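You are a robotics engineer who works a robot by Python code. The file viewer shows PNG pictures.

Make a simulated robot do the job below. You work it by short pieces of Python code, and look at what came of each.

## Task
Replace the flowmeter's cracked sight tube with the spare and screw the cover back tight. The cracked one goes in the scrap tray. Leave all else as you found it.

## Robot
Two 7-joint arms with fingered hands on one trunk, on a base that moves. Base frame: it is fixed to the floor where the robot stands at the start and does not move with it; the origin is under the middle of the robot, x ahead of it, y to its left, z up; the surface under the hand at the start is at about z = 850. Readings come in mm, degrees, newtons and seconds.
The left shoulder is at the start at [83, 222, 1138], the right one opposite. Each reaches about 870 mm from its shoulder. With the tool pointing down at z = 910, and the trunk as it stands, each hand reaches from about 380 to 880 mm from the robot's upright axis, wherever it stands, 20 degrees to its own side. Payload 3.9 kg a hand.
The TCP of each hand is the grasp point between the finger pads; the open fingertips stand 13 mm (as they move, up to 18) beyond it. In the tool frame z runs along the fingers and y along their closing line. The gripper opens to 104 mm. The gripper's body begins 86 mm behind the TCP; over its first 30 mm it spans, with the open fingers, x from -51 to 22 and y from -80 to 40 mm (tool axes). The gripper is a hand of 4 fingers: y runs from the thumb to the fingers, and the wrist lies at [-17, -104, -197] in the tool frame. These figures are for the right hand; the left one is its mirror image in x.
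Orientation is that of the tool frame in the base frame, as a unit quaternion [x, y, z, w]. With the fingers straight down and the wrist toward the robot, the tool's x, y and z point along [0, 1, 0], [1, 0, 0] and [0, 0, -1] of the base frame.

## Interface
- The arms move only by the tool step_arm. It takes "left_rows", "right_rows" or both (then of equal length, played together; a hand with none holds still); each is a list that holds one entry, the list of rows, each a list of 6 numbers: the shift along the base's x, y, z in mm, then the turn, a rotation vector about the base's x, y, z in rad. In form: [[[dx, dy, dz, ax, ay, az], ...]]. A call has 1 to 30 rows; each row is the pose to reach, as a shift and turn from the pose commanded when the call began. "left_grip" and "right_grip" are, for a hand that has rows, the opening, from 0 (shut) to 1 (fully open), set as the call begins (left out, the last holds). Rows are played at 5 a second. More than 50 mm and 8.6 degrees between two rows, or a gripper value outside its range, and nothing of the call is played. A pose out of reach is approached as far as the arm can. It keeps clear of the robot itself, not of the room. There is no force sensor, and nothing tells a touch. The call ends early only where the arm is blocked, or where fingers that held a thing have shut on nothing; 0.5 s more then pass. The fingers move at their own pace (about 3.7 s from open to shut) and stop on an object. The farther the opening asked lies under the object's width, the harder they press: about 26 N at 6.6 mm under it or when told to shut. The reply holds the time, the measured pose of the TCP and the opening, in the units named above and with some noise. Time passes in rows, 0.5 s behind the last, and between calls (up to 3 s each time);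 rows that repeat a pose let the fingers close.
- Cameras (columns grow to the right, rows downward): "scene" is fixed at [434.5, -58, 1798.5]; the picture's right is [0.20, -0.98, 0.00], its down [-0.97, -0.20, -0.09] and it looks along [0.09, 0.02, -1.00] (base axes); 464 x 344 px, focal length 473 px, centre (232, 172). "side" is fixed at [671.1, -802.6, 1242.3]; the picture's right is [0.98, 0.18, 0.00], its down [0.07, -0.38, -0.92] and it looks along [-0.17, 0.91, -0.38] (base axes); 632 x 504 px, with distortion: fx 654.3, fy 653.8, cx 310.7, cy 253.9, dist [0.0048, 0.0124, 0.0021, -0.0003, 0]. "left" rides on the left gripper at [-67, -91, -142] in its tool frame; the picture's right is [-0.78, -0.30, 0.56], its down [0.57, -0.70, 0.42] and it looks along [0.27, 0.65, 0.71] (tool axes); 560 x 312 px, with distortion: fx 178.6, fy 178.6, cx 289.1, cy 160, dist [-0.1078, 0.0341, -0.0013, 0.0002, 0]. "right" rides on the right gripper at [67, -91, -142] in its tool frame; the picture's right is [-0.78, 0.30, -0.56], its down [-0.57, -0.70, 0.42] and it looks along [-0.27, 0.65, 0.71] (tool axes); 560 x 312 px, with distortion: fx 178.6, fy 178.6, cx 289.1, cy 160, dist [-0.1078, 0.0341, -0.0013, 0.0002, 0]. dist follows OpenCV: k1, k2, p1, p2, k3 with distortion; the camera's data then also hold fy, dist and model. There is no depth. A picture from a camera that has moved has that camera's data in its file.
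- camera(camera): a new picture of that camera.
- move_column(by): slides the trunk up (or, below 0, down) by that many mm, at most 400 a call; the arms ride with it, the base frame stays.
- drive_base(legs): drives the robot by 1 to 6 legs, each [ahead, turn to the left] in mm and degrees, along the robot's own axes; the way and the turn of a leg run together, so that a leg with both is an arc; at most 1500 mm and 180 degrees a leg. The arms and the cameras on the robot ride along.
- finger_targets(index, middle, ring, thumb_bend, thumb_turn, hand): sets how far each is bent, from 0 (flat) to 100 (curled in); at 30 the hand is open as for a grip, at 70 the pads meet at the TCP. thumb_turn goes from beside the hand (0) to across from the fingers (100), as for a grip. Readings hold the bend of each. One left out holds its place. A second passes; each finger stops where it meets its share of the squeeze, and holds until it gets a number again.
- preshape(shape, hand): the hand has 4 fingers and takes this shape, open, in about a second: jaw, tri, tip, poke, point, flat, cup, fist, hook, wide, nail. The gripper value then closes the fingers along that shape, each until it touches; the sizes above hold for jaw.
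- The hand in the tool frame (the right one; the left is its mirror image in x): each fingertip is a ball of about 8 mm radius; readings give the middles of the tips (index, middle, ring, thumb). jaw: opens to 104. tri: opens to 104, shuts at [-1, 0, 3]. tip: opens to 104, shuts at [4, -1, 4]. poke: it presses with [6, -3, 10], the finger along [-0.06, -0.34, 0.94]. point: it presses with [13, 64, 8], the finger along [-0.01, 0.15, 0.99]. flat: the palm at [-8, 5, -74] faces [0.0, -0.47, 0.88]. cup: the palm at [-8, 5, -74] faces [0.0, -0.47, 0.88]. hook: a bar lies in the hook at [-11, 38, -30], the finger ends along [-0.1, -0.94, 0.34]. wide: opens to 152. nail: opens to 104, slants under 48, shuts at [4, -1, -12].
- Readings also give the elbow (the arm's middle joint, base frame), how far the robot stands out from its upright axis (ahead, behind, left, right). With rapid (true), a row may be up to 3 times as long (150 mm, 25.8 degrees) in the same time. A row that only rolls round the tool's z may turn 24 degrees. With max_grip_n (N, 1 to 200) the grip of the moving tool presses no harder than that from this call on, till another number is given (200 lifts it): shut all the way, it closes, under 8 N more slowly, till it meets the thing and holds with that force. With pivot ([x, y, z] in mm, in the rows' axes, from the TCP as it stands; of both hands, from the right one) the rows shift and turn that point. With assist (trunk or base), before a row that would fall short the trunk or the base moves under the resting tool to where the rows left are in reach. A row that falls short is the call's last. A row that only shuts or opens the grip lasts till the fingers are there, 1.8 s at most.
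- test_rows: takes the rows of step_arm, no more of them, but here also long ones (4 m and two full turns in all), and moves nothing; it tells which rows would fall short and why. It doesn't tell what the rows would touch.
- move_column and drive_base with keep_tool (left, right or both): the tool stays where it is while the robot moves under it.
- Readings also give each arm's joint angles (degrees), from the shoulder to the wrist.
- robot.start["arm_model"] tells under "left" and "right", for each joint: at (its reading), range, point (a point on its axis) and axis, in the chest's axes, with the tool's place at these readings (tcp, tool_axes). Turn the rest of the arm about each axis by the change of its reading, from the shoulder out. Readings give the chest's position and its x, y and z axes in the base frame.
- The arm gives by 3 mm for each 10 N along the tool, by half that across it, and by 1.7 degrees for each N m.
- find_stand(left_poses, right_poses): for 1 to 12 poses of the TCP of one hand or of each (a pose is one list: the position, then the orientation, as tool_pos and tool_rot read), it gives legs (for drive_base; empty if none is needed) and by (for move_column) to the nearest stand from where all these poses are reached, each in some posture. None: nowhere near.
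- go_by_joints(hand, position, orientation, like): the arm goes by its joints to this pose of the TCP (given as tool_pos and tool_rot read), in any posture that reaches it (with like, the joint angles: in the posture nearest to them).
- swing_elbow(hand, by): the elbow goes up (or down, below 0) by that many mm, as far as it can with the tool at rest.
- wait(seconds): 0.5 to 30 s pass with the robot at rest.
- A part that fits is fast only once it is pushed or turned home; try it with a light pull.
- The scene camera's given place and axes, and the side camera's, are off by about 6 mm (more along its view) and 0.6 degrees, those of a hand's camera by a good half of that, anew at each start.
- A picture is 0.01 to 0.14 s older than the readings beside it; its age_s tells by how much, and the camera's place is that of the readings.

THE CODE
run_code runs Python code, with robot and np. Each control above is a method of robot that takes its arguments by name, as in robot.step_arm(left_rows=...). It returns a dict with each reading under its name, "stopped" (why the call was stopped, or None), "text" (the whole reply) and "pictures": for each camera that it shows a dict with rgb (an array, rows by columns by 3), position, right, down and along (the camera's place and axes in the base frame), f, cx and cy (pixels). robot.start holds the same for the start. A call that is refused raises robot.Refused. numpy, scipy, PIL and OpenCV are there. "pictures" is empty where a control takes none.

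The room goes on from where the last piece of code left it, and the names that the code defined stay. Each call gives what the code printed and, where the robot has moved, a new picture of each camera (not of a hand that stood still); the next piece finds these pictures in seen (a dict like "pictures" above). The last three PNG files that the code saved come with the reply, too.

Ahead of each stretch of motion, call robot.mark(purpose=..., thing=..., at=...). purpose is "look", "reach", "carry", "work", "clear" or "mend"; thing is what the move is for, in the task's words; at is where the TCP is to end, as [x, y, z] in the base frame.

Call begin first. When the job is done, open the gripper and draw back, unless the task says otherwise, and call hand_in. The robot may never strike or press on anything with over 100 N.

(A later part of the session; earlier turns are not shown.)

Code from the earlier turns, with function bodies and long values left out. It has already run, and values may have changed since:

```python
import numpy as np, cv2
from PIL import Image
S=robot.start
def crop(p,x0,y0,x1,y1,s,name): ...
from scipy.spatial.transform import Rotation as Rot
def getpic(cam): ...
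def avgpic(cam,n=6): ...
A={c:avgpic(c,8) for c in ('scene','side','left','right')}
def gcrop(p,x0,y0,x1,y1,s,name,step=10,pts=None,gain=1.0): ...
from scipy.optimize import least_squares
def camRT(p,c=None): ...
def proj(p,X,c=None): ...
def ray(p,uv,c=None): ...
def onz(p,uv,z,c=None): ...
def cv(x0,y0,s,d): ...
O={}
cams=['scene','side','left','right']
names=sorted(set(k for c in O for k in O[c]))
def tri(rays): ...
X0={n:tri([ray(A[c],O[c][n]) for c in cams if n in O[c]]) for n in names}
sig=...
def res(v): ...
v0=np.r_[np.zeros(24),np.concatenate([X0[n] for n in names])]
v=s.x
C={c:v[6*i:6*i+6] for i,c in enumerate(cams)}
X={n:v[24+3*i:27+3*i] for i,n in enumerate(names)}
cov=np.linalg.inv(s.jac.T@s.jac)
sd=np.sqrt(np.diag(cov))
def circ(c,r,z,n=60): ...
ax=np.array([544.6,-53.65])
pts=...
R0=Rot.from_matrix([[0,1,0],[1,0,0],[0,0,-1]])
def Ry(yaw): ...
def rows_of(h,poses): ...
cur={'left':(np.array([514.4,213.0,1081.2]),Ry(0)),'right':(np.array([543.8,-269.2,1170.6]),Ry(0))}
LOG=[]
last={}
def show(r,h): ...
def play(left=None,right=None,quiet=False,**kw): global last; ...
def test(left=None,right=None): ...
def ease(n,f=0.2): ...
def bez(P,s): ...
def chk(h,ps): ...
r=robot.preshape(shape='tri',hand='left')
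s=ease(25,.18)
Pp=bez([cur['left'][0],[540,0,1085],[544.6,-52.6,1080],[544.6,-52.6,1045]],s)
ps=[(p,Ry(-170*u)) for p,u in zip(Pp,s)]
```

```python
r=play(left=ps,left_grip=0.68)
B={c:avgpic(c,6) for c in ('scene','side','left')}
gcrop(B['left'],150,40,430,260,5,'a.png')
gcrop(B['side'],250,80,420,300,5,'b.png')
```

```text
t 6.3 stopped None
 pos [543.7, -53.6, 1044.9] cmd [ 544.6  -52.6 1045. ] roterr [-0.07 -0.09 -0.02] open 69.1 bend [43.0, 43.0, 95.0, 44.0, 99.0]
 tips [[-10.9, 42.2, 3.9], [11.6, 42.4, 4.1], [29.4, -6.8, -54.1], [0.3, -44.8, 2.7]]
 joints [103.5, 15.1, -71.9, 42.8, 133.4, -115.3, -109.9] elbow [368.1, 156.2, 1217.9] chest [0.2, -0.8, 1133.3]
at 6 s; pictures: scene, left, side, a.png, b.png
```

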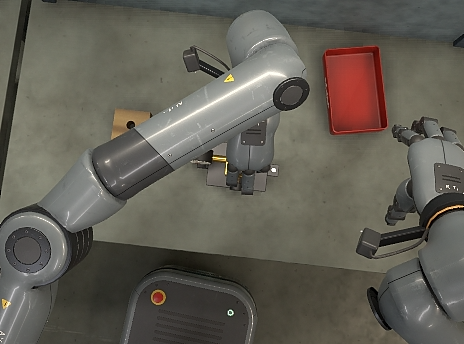

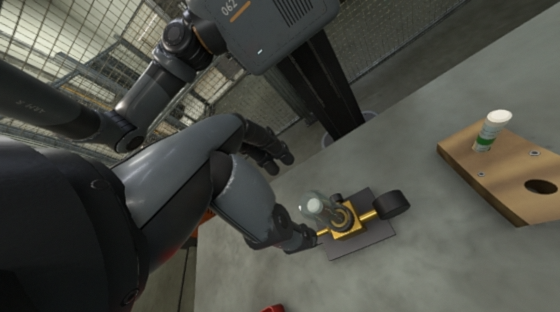

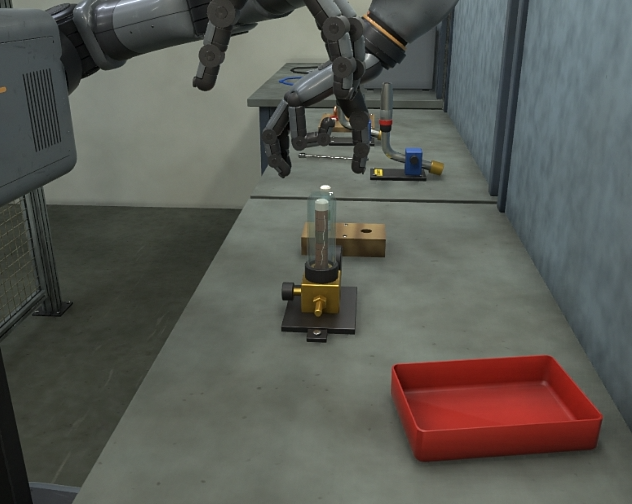

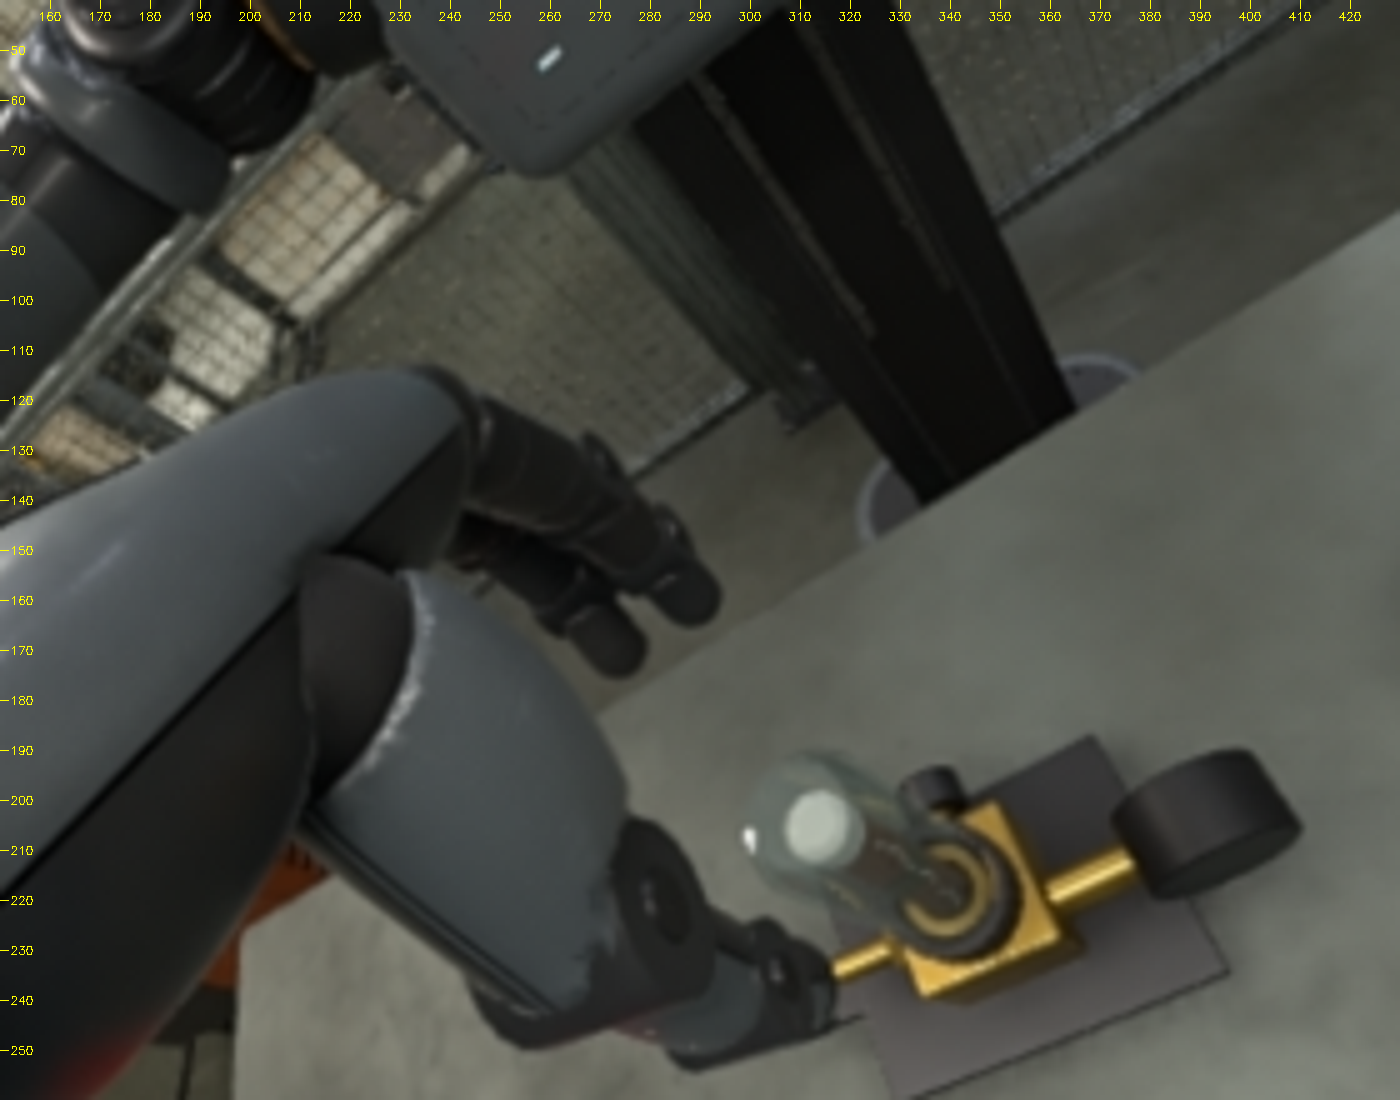

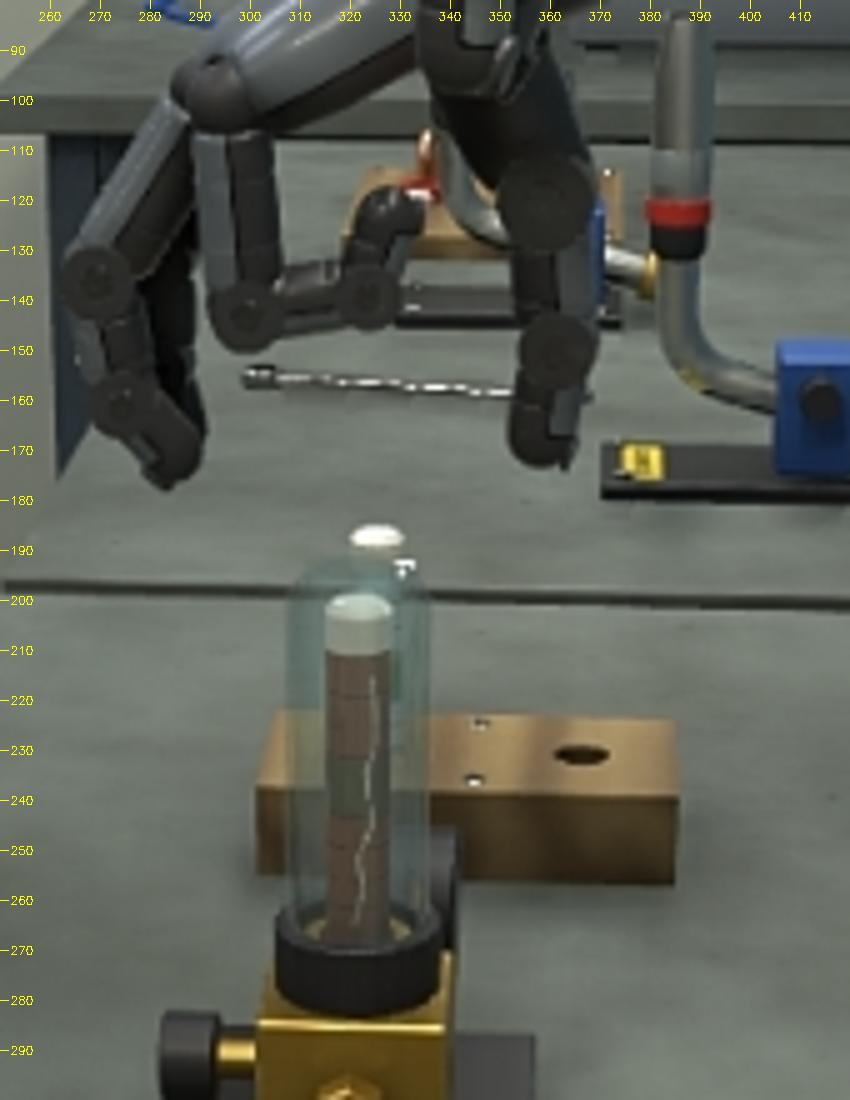

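```python
def tips(r,h): return np.array(r[h+'_tool_pos'])+Rot.from_quat(r[h+'_tool_rot']).apply(np.array(r[h+'_fingertips']))
rB=r
T=tips(rB,'left')
allp=np.vstack([[X[n] for n in names],T])
gcrop(B['left'],255,140,420,275,8,'a.png',pts=proj(B['left'],allp,C['left']),gain=1.4)
gcrop(B['left'],425,100,560,235,8,'b.png',pts=proj(B['left'],allp,C['left']),gain=1.2)
gcrop(B['side'],255,110,385,215,9,'c.png',pts=proj(B['side'],allp,C['side']),gain=1.4)
```

```text
at 6 s; pictures: a.png, b.png, c.png
```

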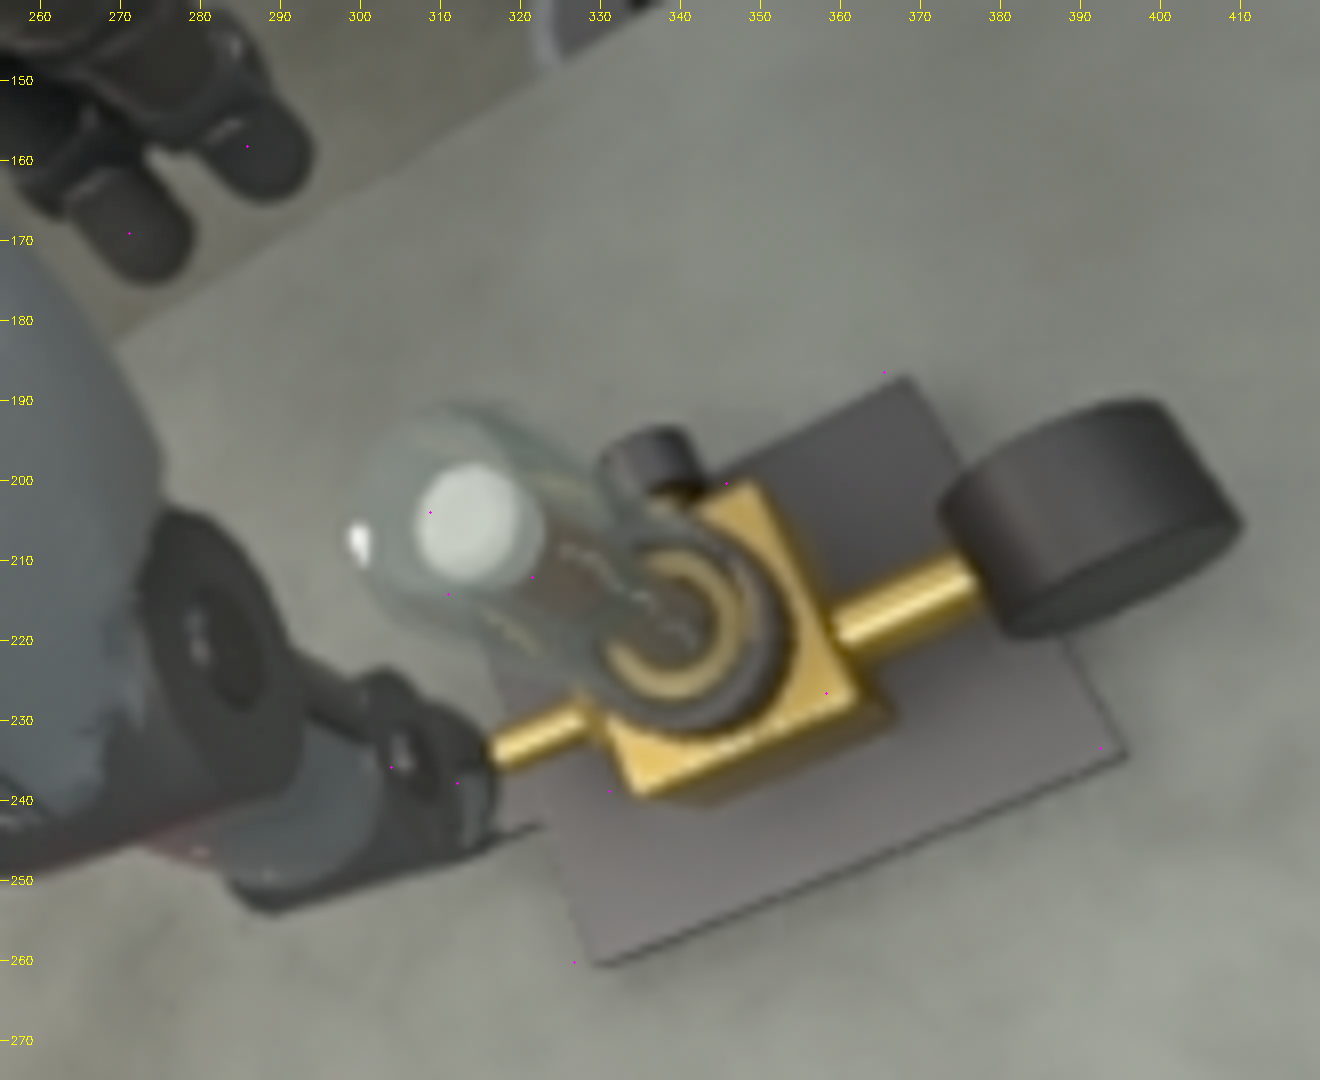

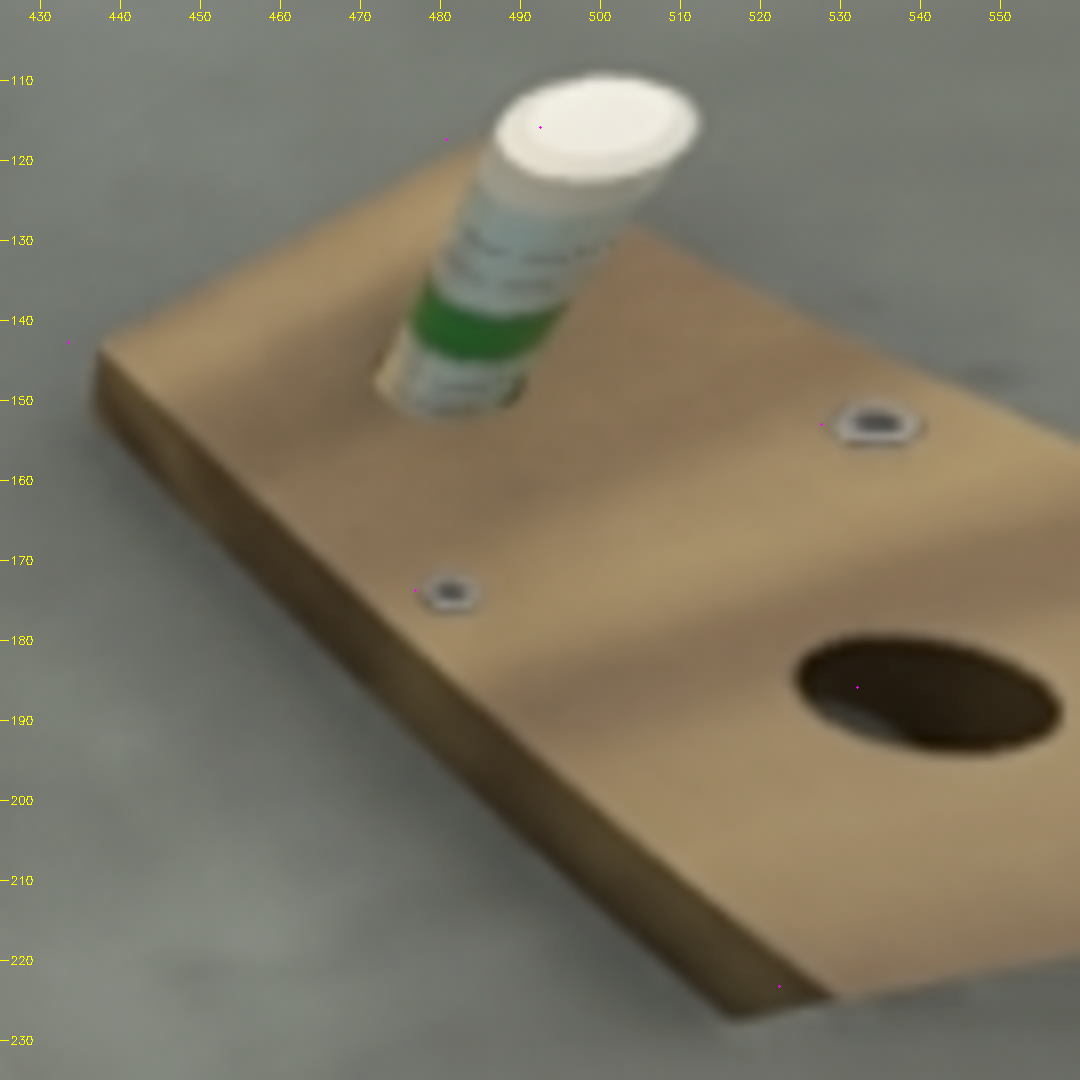

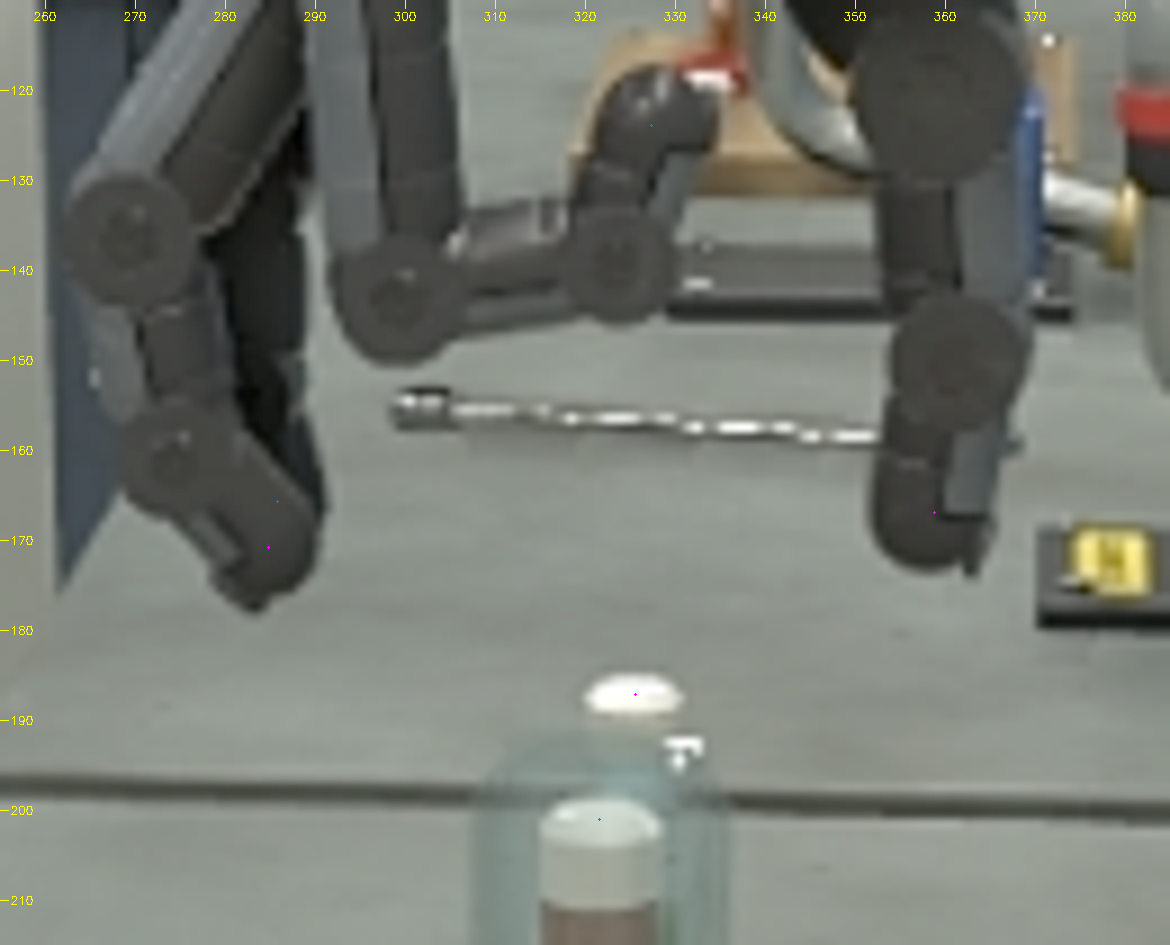

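```python
# views: (camera, picture, observations, known points [(X,uv,sigma)])
V=[(c,A[c],O[c],[]) for c in cams]
ob=cv(255,140,8,dict(pmp=(907,374),ppp=(1128,752),ppm=(594,968),bmp=(751,480),bpp=(858,697),bpm=(639,798),old=(465,521)))
ob.update(cv(425,100,8,dict(wmm=(101,343),wpm=(838,1000),sm=(450,592),sp=(877,423),hole=(924,694),spare=(600,119))))
V.append(('left',B['left'],ob,[(T[0],(255+266/8,140+154/8),.6),(T[1],(255+149/8,140+240/8),.6)]))
V.append(('side',B['side'],{},[(T[1],(255+262/9,110+540/9),.7),(T[3],(255+927/9,110+514/9),.7),(T[2],(255+659/9,110+122/9),1.)]))
def bundle(extra=None):
    global C,X,names
    names=sorted(set(k for v in V for k in v[2])); nh=len(V); nX=len(names)
    def unpack(v):
        return {c:v[6*i:6*i+6] for i,c in enumerate(cams)},{n:v[24+3*i:27+3*i] for i,n in enumerate(names)},v[24+3*nX:].reshape(-1,6)
    def res(v):
        C,X,E=unpack(v); r=[]
        for (c,p,o,kn),e in zip(V,E):
            cc=C[c]+(e if c in('left','right') else 0); ks=list(o)
            if ks: r+=list(((proj(p,[X[k] for k in ks],cc)-np.array([o[k] for k in ks]))/0.35).ravel())
            for P_,uv,sg in kn: r+=list((proj(p,P_,cc)[0]-uv)/sg)
            r+=list(e/np.array([.5,.5,.5,.0015,.0015,.0015]))
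        for c in cams: r+=list(C[c]/np.array(sig[c]))
        for g in (['pmm','ppm','ppp','pmp'],['bmm','bpm','bpp','bmp'],['wmm','wpm','wpp','wmp','hole']):
            z=np.array([X[k][2] for k in g]); r+=list((z-z.mean())/0.2)
        r+=list((X['old'][:2]-np.mean([X[k][:2] for k in ['bmm','bpm','bpp','bmp']],0))/0.5)
        if extra: r+=list(extra(X))
        return np.array(r)
    v0=np.r_[np.concatenate([C[c] for c in cams]),np.concatenate([X[n] for n in names]),np.zeros(6*nh)]
    s=least_squares(res,v0,x_scale='jac'); C,X,E=unpack(s.x)
    sd=np.sqrt(np.diag(np.linalg.inv(s.jac.T@s.jac)))
    print('cost',s.cost*2,len(s.fun)-len(v0))
    for c in cams: print(c,C[c][:3],np.degrees(C[c][3:]))
    for i,n in enumerate(names): print(n,X[n],sd[24+3*i:27+3*i])
    print('brass centre',np.mean([X[k] for k in ['bmm','bpm','bpp','bmp']],0),'plate centre',np.mean([X[k] for k in ['pmm','ppm','ppp','pmp']],0))
    return E
E=bundle(); print(E*[1,1,1,57.3,57.3,57.3])
```

```text
cost 65.64961861531985 113
scene [ 2.81 -7.18 -5.17] [0.13 0.09 0.04]
side [-1.71 -0.06  2.73] [0.29 0.2  0.33]
left [-2.31  0.31  3.17] [-0.27  0.07  0.02]
right [-0.94 -0.48 -3.82] [-0.2   0.04  0.03]
bmm [524.48 -77.29 897.72] [0.49 0.6  0.88]
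bmp [520.48 -30.81 897.84] [0.47 0.52 0.89]
bpm [570.97 -73.06 897.76] [0.5  0.63 0.88]
bpp [566.03 -26.23 897.74] [0.47 0.55 0.88]
hole [580.17 173.04 880.39] [0.61 0.76 1.12]
old [545.19 -52.02 999.25] [0.39 0.5  0.61]
pmm [ 506.58 -115.55  857.19] [0.56 0.7  1.04]
pmp [495.73   3.42 857.27] [0.5  0.52 1.05]
ppm [ 595.44 -106.63  857.41] [0.59 0.75 1.04]
ppp [584.14  12.14 857.29] [0.55 0.61 1.04]
sm [549.44 143.91 881.14] [0.56 0.69 1.18]
sp [544.72 195.72 881.29] [0.61 0.85 1.25]
spare [515.15 166.88 951.74] [0.54 0.71 0.93]
tab [ 551.8  -123.92  858.65] [0.56 0.73 1.1 ]
wmm [483.09 129.04 880.31] [0.56 0.65 1.11]
wmp [476.82 198.32 880.34] [0.67 0.88 1.12]
wpm [612.84 140.44 880.38] [0.61 0.67 1.11]
wpp [606.01 210.67 880.35] [0.78 0.96 1.12]
brass centre [545.49 -51.85 897.77] plate centre [545.47 -51.65 857.29]
[[-0.   -0.   -0.   -0.    0.    0.  ]
 [ 0.   -0.   -0.   -0.    0.    0.  ]
 [ 0.23  0.37  0.09 -0.05  0.02  0.02]
 [-0.05 -0.02 -0.08 -0.03  0.01  0.  ]
 [-0.35 -0.36 -0.02  0.01 -0.01 -0.02]
 [ 0.    0.    0.    0.    0.    0.  ]]
at 6 s; pictures: none, as the robot has not moved
```

```python
ax=np.array([545.4,-51.9])
robot.mark(purpose='reach',thing='cover',at=[545.6,-51.1,981])
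s=ease(6,.3)
Pp=bez([cur['left'][0],[545.6,-51.1,1030],[545.6,-51.1,981]],s)
r=play(left=[(p,Ry(-170)) for p in Pp],left_grip=0.5)
r=play(left=[cur['left']],left_grip=0.0)
def centre(r,h):
    t=np.array(r[h+'_fingertips'])[[0,1,3]]
    f=least_squares(lambda v:np.linalg.norm(t[:,:2]-v[:2],axis=1)-v[2],[0,0,20]).x
    w=np.array(r[h+'_tool_pos'])+Rot.from_quat(r[h+'_tool_rot']).apply([f[0],f[1],t[:,2].mean()])
    print(' grip centre tool',f,'base',w); return f,w
f,w=centre(r,'left')
gcrop(getpic('side'),255,130,385,300,6,'a.png',gain=1.3)
gcrop(getpic('left'),240,130,420,275,6,'b.png',gain=1.3)
```

```text
t 7.8 stopped None
 pos [547.2, -51.8, 980.7] cmd [545.6 -51.1 981. ] roterr [-0.01  0.16 -0.02] open 51.3 bend [50.0, 50.0, 95.0, 50.0, 100.0]
 tips [[-10.0, 34.3, 4.1], [11.2, 34.0, 3.3], [29.4, -6.8, -54.1], [0.0, -35.5, 3.4]]
 joints [98.0, 15.4, -74.9, 47.0, 130.9, -109.5, -112.1] elbow [374.6, 164.7, 1190.5] chest [0.3, -0.8, 1133.6]
t 9.7 stopped None
 pos [546.0, -51.5, 981.2] cmd [545.6 -51.1 981. ] roterr [-0.01  0.16  0.14] open 24.5 bend [60.0, 60.0, 99.0, 60.0, 100.0]
 tips [[-8.7, 21.1, 5.0], [11.4, 20.8, 3.2], [29.7, -7.5, -59.7], [-0.5, -22.6, 2.6]]
 joints [98.0, 15.5, -74.8, 47.1, 130.9, -109.4, -111.9] elbow [377.6, 167.0, 1189.9] chest [-0.2, -0.8, 1133.6]
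 grip centre tool [ 1.04  0.31 22.96] base [545.87 -52.58 977.6 ]
at 10 s; pictures: scene, left, side, a.png, b.png
```

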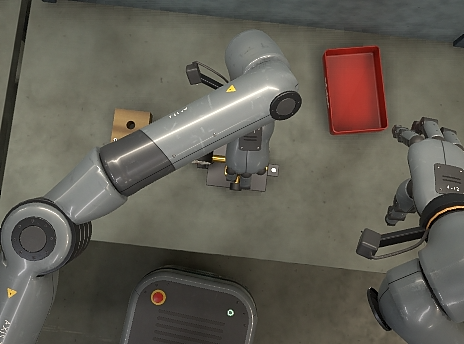

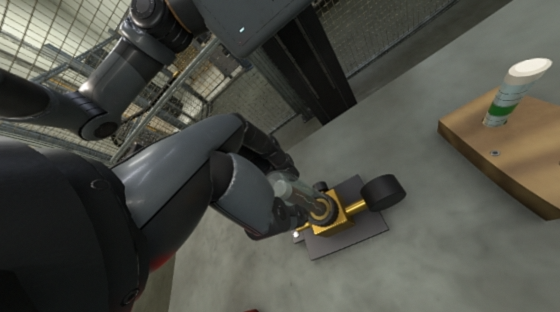

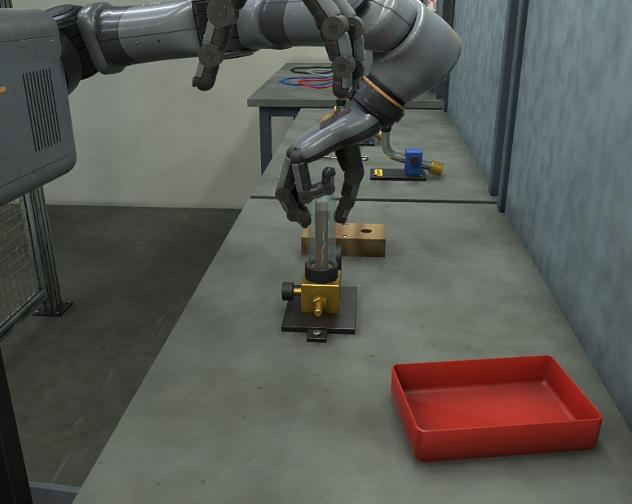

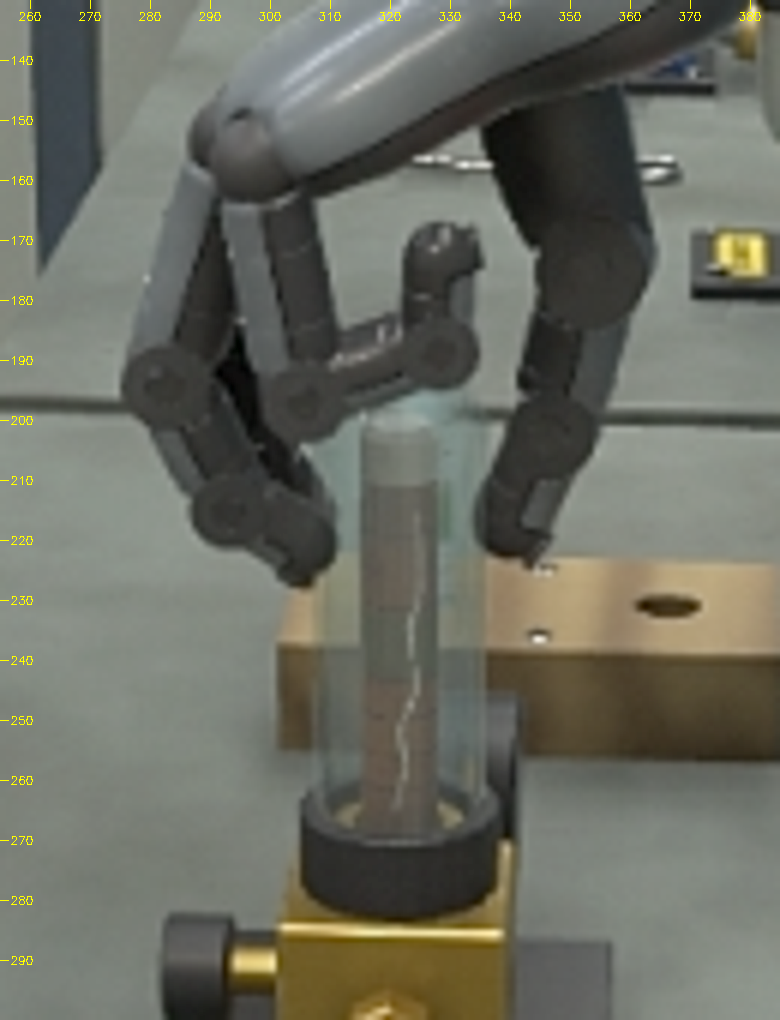

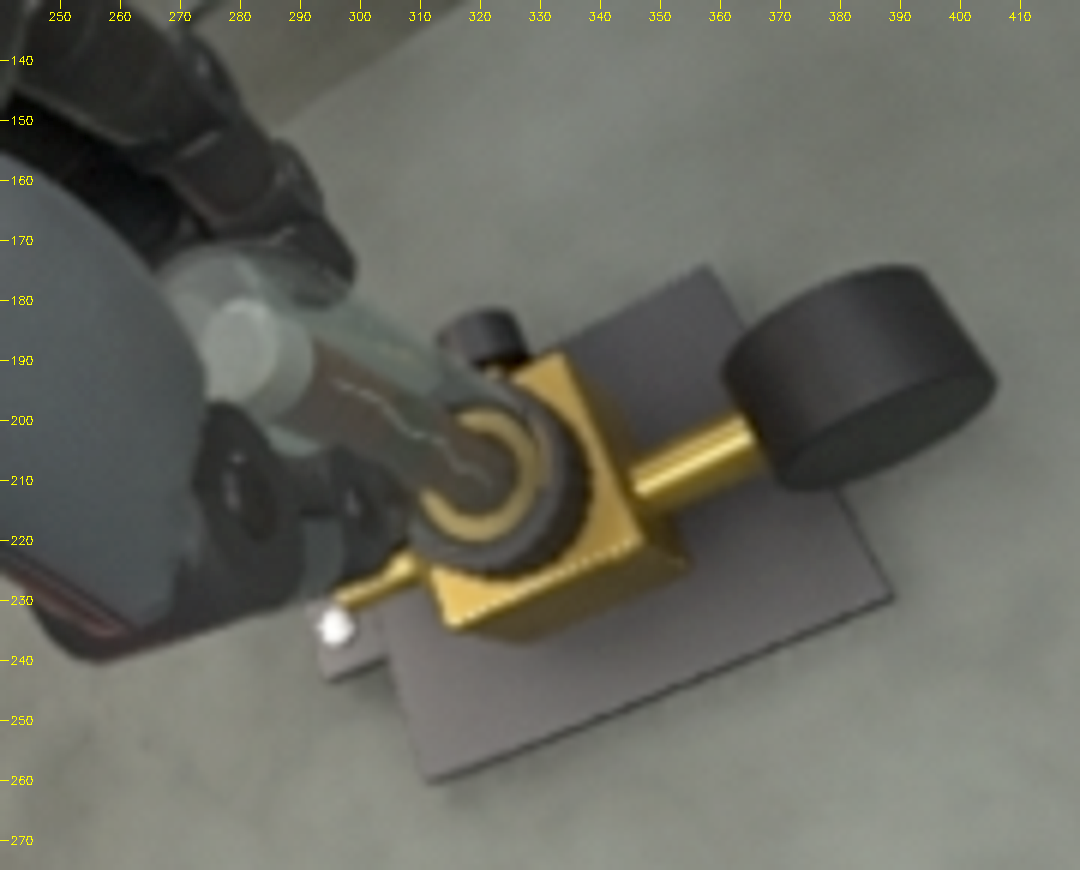

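```python
G0={c:avgpic(c,8) for c in ('side','left')}; rG0=r
ax=np.array([545.5,-52.1]); gc=np.array([1.0,0.3,0])
def cpose(yaw,z,gc_=None,a=None):
    g=gc if gc_ is None else gc_; a=ax if a is None else a
    R=Ry(yaw); return (np.r_[a,z]-R.apply(g),R)
robot.mark(purpose='work',thing='cover',at=[545.5,-52.1,982])
s=ease(17,.15)
ps=[cpose(-170+120*u,981+1.2*u) for u in s]; chk('left',ps)
r=play(left=ps); f,w=centre(r,'left')
G1={c:avgpic(c,8) for c in ('side','left')}
def multi(ps,x0,y0,x1,y1,s,name,gain=1.3,pts=None):
    ims=[]
    for i,p in enumerate(ps):
        gcrop(p,x0,y0,x1,y1,s,'/tmp/t.bmp',gain=gain,pts=None if pts is None else pts[i]); ims.append(np.array(Image.open('/tmp/t.bmp')))
    Image.fromarray(np.hstack(ims)).save(name)
multi([G0['side'],G1['side']],295,240,350,295,12,'a.png',gain=1.8)
multi([G0['left'],G1['left']],260,160,360,250,7,'b.png',gain=1.5)
```

```text
17 rows; max step 0.17155473225491422 8.259109311740929
t 13.4 stopped None
 pos [543.9, -51.9, 981.8] cmd [544.54 -52.51 982.2 ] roterr [-0.47 -0.05 -0.23] open 23.9 bend [60.0, 61.0, 100.0, 60.0, 100.0]
 tips [[-8.7, 20.5, 4.3], [11.2, 19.6, 4.0], [29.5, -4.5, -63.9], [-0.2, -23.1, 2.6]]
 joints [139.2, 39.0, -131.7, 114.0, 111.8, -9.5, 33.8] elbow [278.5, 237.0, 1381.1] chest [0.6, -1.0, 1133.1]
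 grip centre tool [ 0.33 -0.37 22.74] base [543.92 -51.44 978.16]
at 13 s; pictures: scene, left, side, a.png, b.png
```

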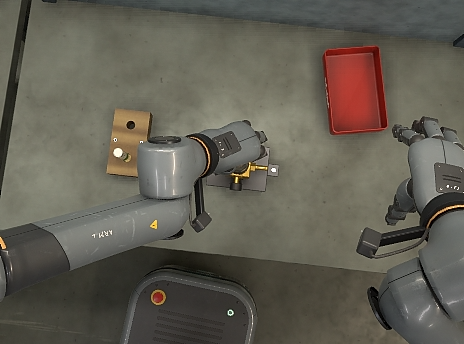

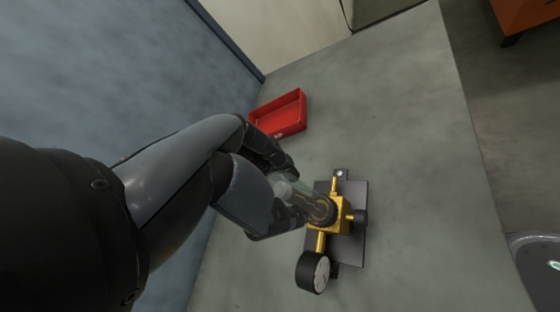

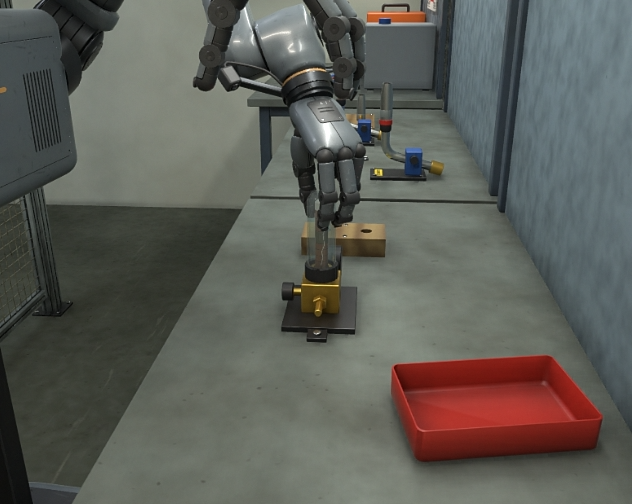

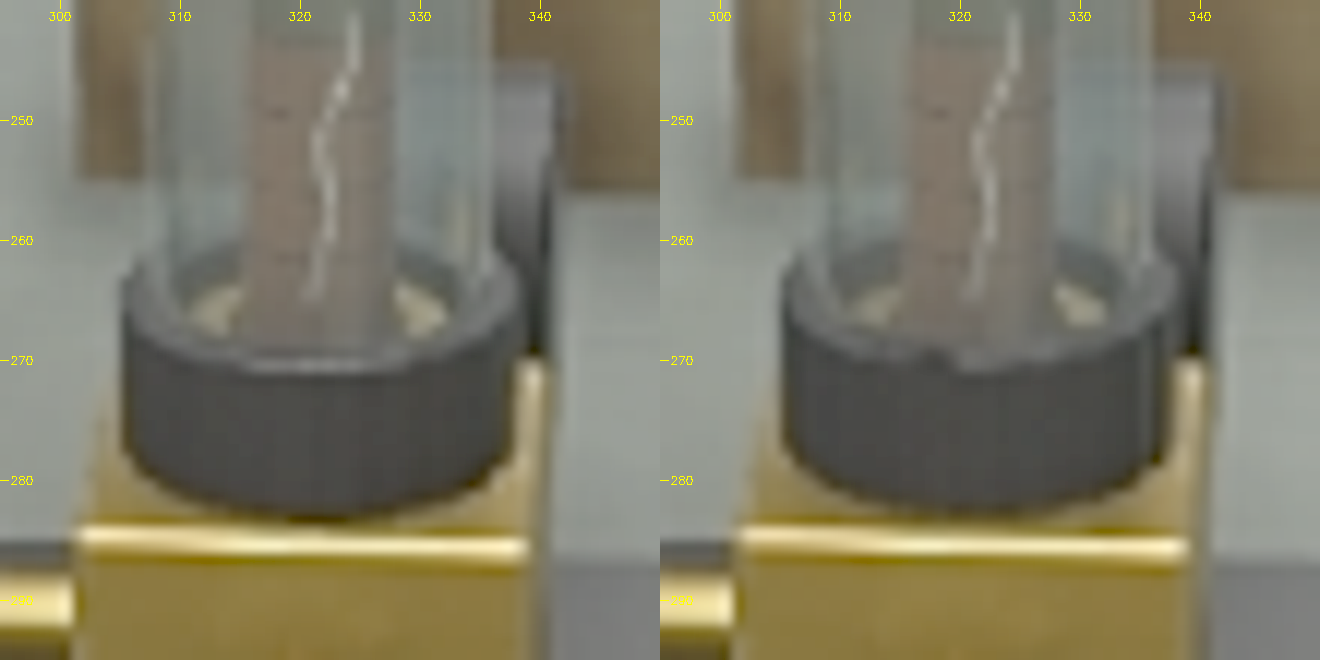

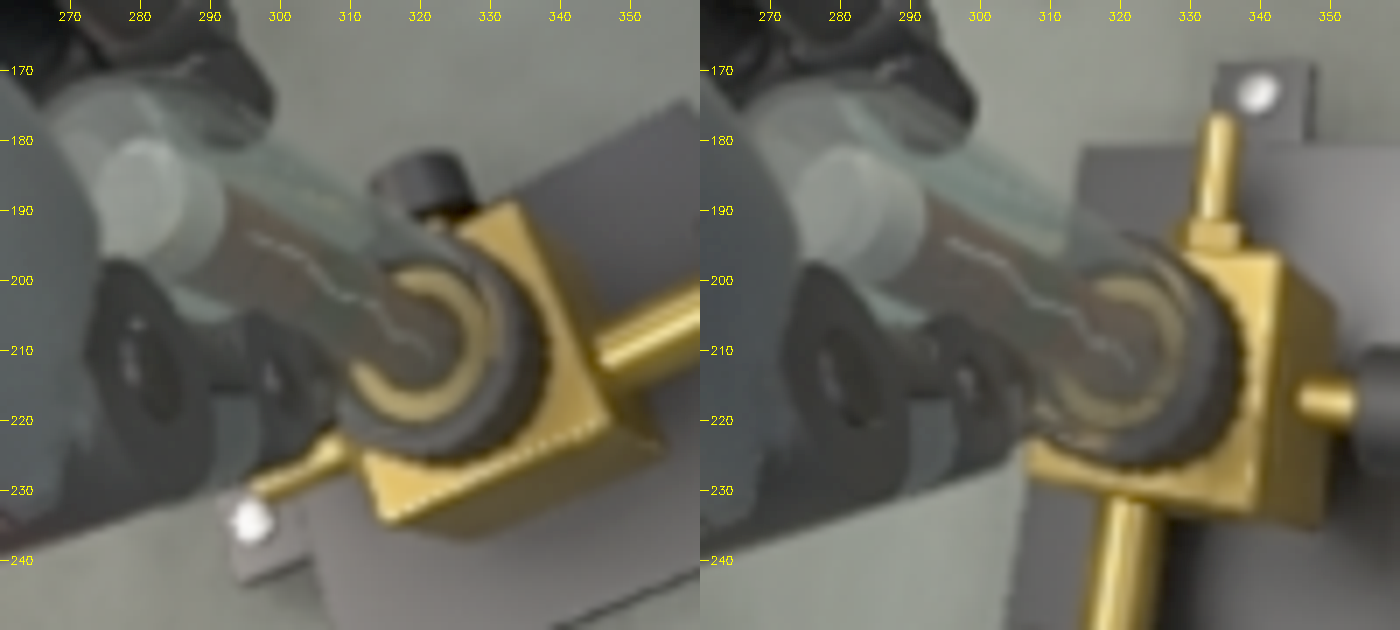

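```python
def collar(p):
    im=p['rgb'].astype(float); R_=im[...,0]
    vs=[]
    for u in range(310,333):
        col=R_[273:286,u]; dark=np.median(col[:3]); th=dark+35
        k=np.argmax(col>th); vs.append(273+k-1+(th-col[k-1])/(col[k]-col[k-1])+.5)
    g=im.mean(2)[268:275].mean(0); seg=g[301:310]; th=(seg[0]+seg[-1])/2; k=np.argmax(seg<th)
    ul=301+k-1+(seg[k-1]-th)/(seg[k-1]-seg[k])+.5
    vs=np.array(vs); return np.array([vs.mean(),vs[:8].mean(),vs[-8:].mean(),ul])
for p in (A['side'],B['side'],G0['side'],G1['side']): print(collar(p))
gc=np.array([0.6,0,0]); ax=np.array([545.2,-51.9])
s=ease(22,.15)
ps=[cpose(-50+155*u,982.2+1.5*u) for u in s]; chk('left',ps); t=test(left=ps)
```

```text
[283.12 282.87 282.84 304.85]
[283.21 282.98 282.96 304.91]
[283.25 283.01 283.01 304.91]
[283.03 282.8  282.75 304.9 ]
22 rows; max step 0.30093949632558137 8.276699029126231
every row is in reach
left fingertips at the last pose, as now bent (base frame): [[549.0, -30.0, 980.0], [530.0, -35.0, 980.0], [518.0, -63.0, 1048.0], [552.0, -74.0, 981.0]]
at 13 s; pictures: scene, side
```

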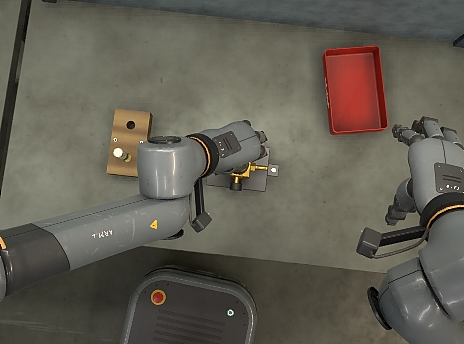

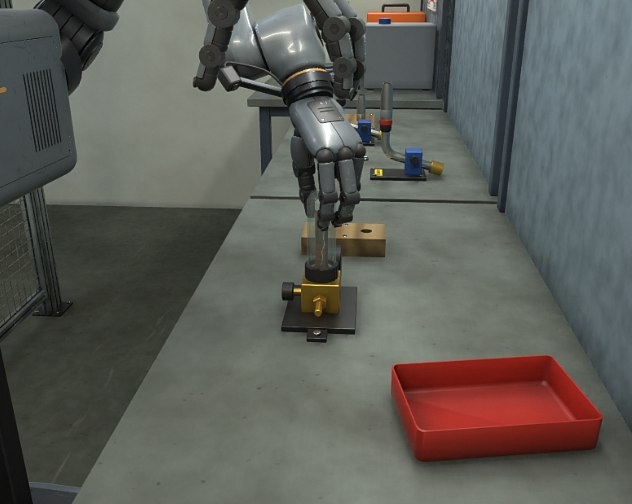

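```python
r=play(left=ps); f,w=centre(r,'left')
G2={c:avgpic(c,8) for c in ('side','left')}
print(collar(G2['side']))
multi([G0['side'],G2['side']],295,240,350,295,12,'a.png',gain=1.8)
multi([G0['left'],G2['left']],260,160,360,250,7,'b.png',gain=1.5)
```

```text
t 18.8 stopped None
 pos [545.8, -51.1, 982.7] cmd [545.78 -51.74 983.7 ] roterr [ 0.1   0.13 -0.3 ] open 23.8 bend [60.0, 60.0, 100.0, 60.0, 100.0]
 tips [[-8.7, 20.5, 4.3], [11.2, 19.6, 4.0], [29.5, -4.5, -63.9], [-0.2, -23.1, 2.6]]
 joints [122.6, 6.2, -112.1, 61.1, 131.4, -104.8, 166.6] elbow [330.3, 93.7, 1275.4] chest [0.5, -0.8, 1133.7]
 grip centre tool [ 0.33 -0.37 22.74] base [545.57 -51.53 979.07]
[282.94 282.87 282.35 304.88]
at 19 s; pictures: scene, left, side, a.png, b.png
```

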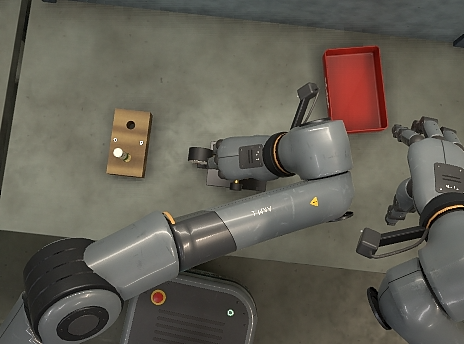

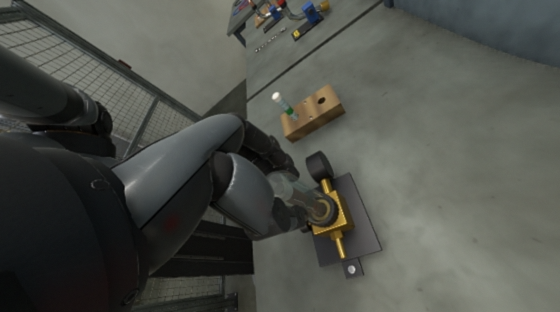

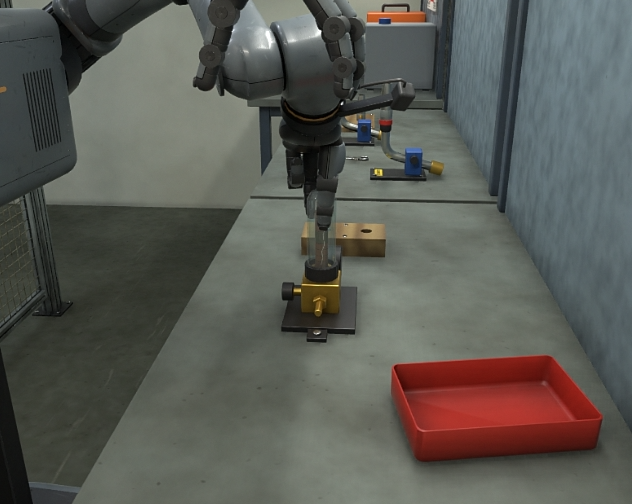

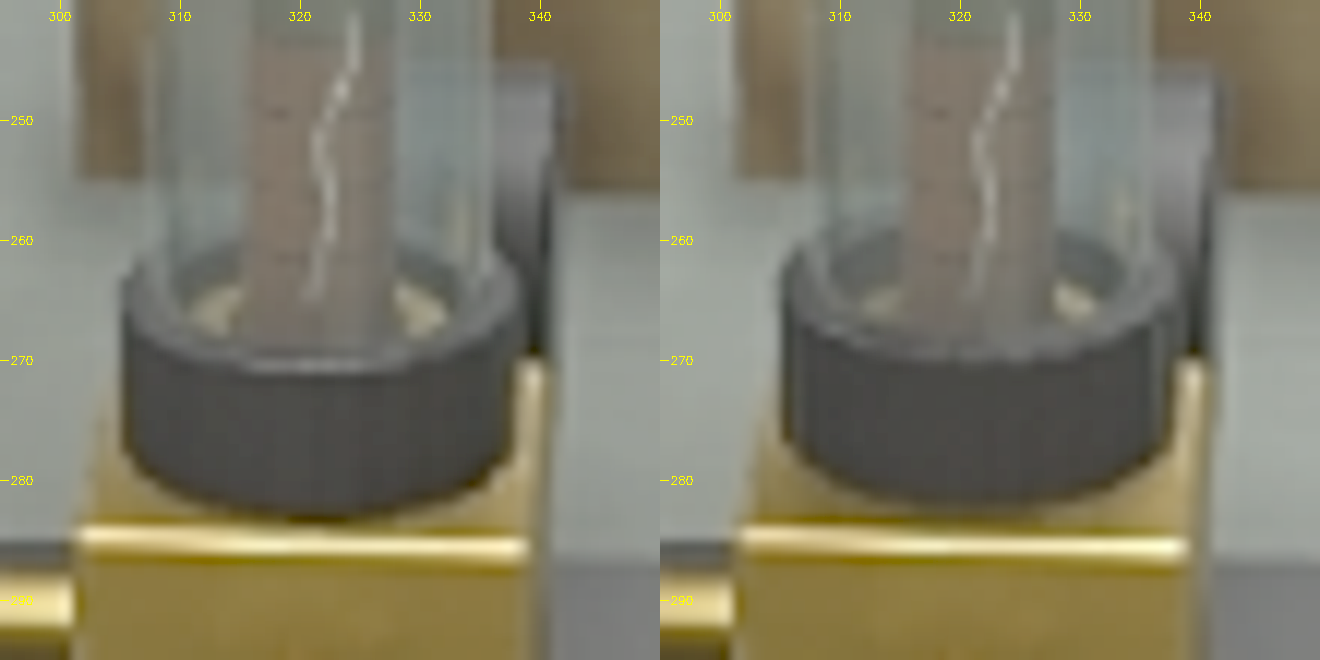

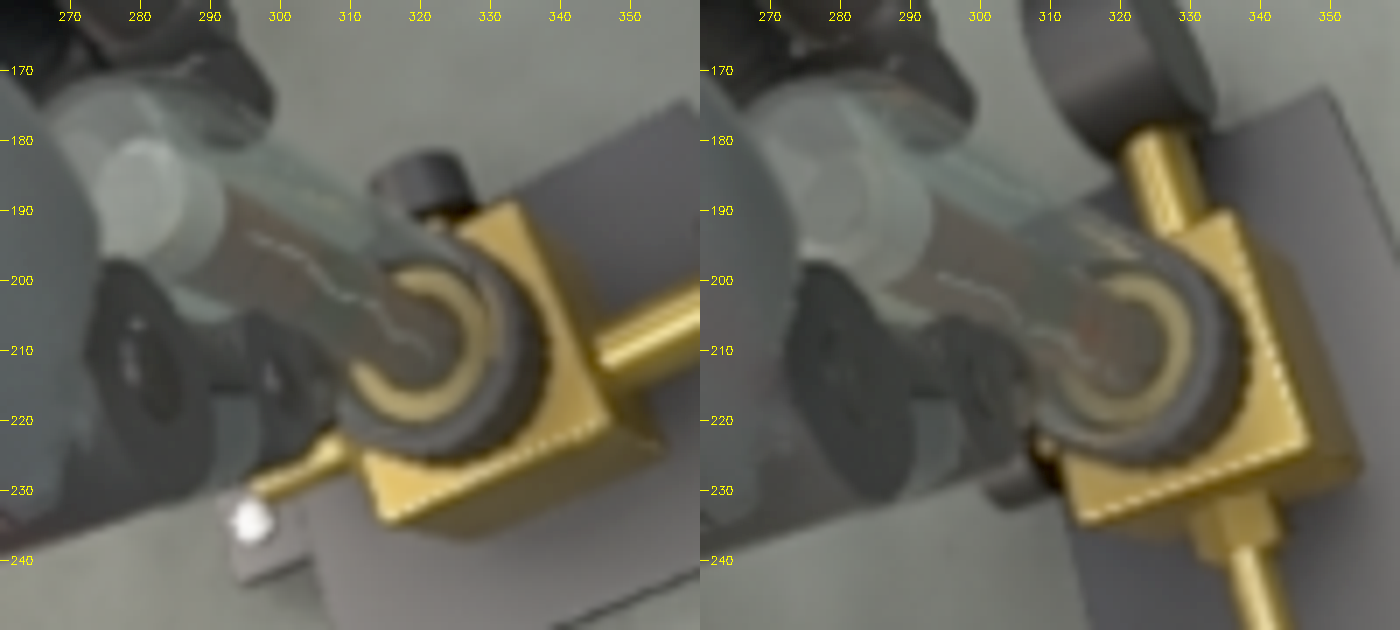

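```python
def prof(p):
    im=p['rgb'].astype(float); return im[264:286,317:326,0].mean(1)
robot.mark(purpose='work',thing='cover',at=[545.8,-51.7,986.5])
r=play(left=[cpose(105,985.1),cpose(105,986.5)]); f,w=centre(r,'left')
G3={c:avgpic(c,8) for c in ('side','left')}
for g in (G0,G1,G2,G3): print(collar(g['side']), prof(g['side']).round().astype(int))
multi([G2['side'],G3['side']],295,240,350,295,12,'a.png',gain=1.8)
multi([G2['left'],G3['left']],260,160,360,250,7,'b.png',gain=1.5)
```

```text
t 19.7 stopped None
 pos [545.9, -51.1, 983.1] cmd [545.78 -51.74 986.5 ] roterr [-0.03  0.23 -0.3 ] open 23.4 bend [60.0, 61.0, 100.0, 60.0, 100.0]
 tips [[-8.7, 20.5, 4.3], [11.2, 19.6, 4.0], [29.8, -4.0, -65.4], [-0.2, -23.1, 2.6]]
 joints [122.7, 6.3, -112.1, 61.2, 131.5, -104.8, 166.5] elbow [330.3, 93.7, 1275.4] chest [0.2, 0.3, 1133.8]
 grip centre tool [ 0.33 -0.37 22.74] base [545.66 -51.54 979.47]
[283.25 283.01 283.01 304.91] [ 70  66  63  61  60  50  71  27  28  29  29  29  29  29  29  28  28  28  28  41 129 235]
[283.03 282.8  282.75 304.9 ] [ 68  64  62  61  56  51  41  28  29  29  29  29  29  30  29  29  28  28  31  57 124 235]
[282.94 282.87 282.35 304.88] [ 65  62  60  59  55  53  32  27  28  28  28  28  28  28  28  27  27  28  41  53 103 231]
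[282.94 282.86 282.36 304.88] [ 65  62  60  59  55  53  31  27  28  28  28  28  28  28  28  27  28  28  41  53 103 231]
at 20 s; pictures: scene, side, a.png, b.png
```

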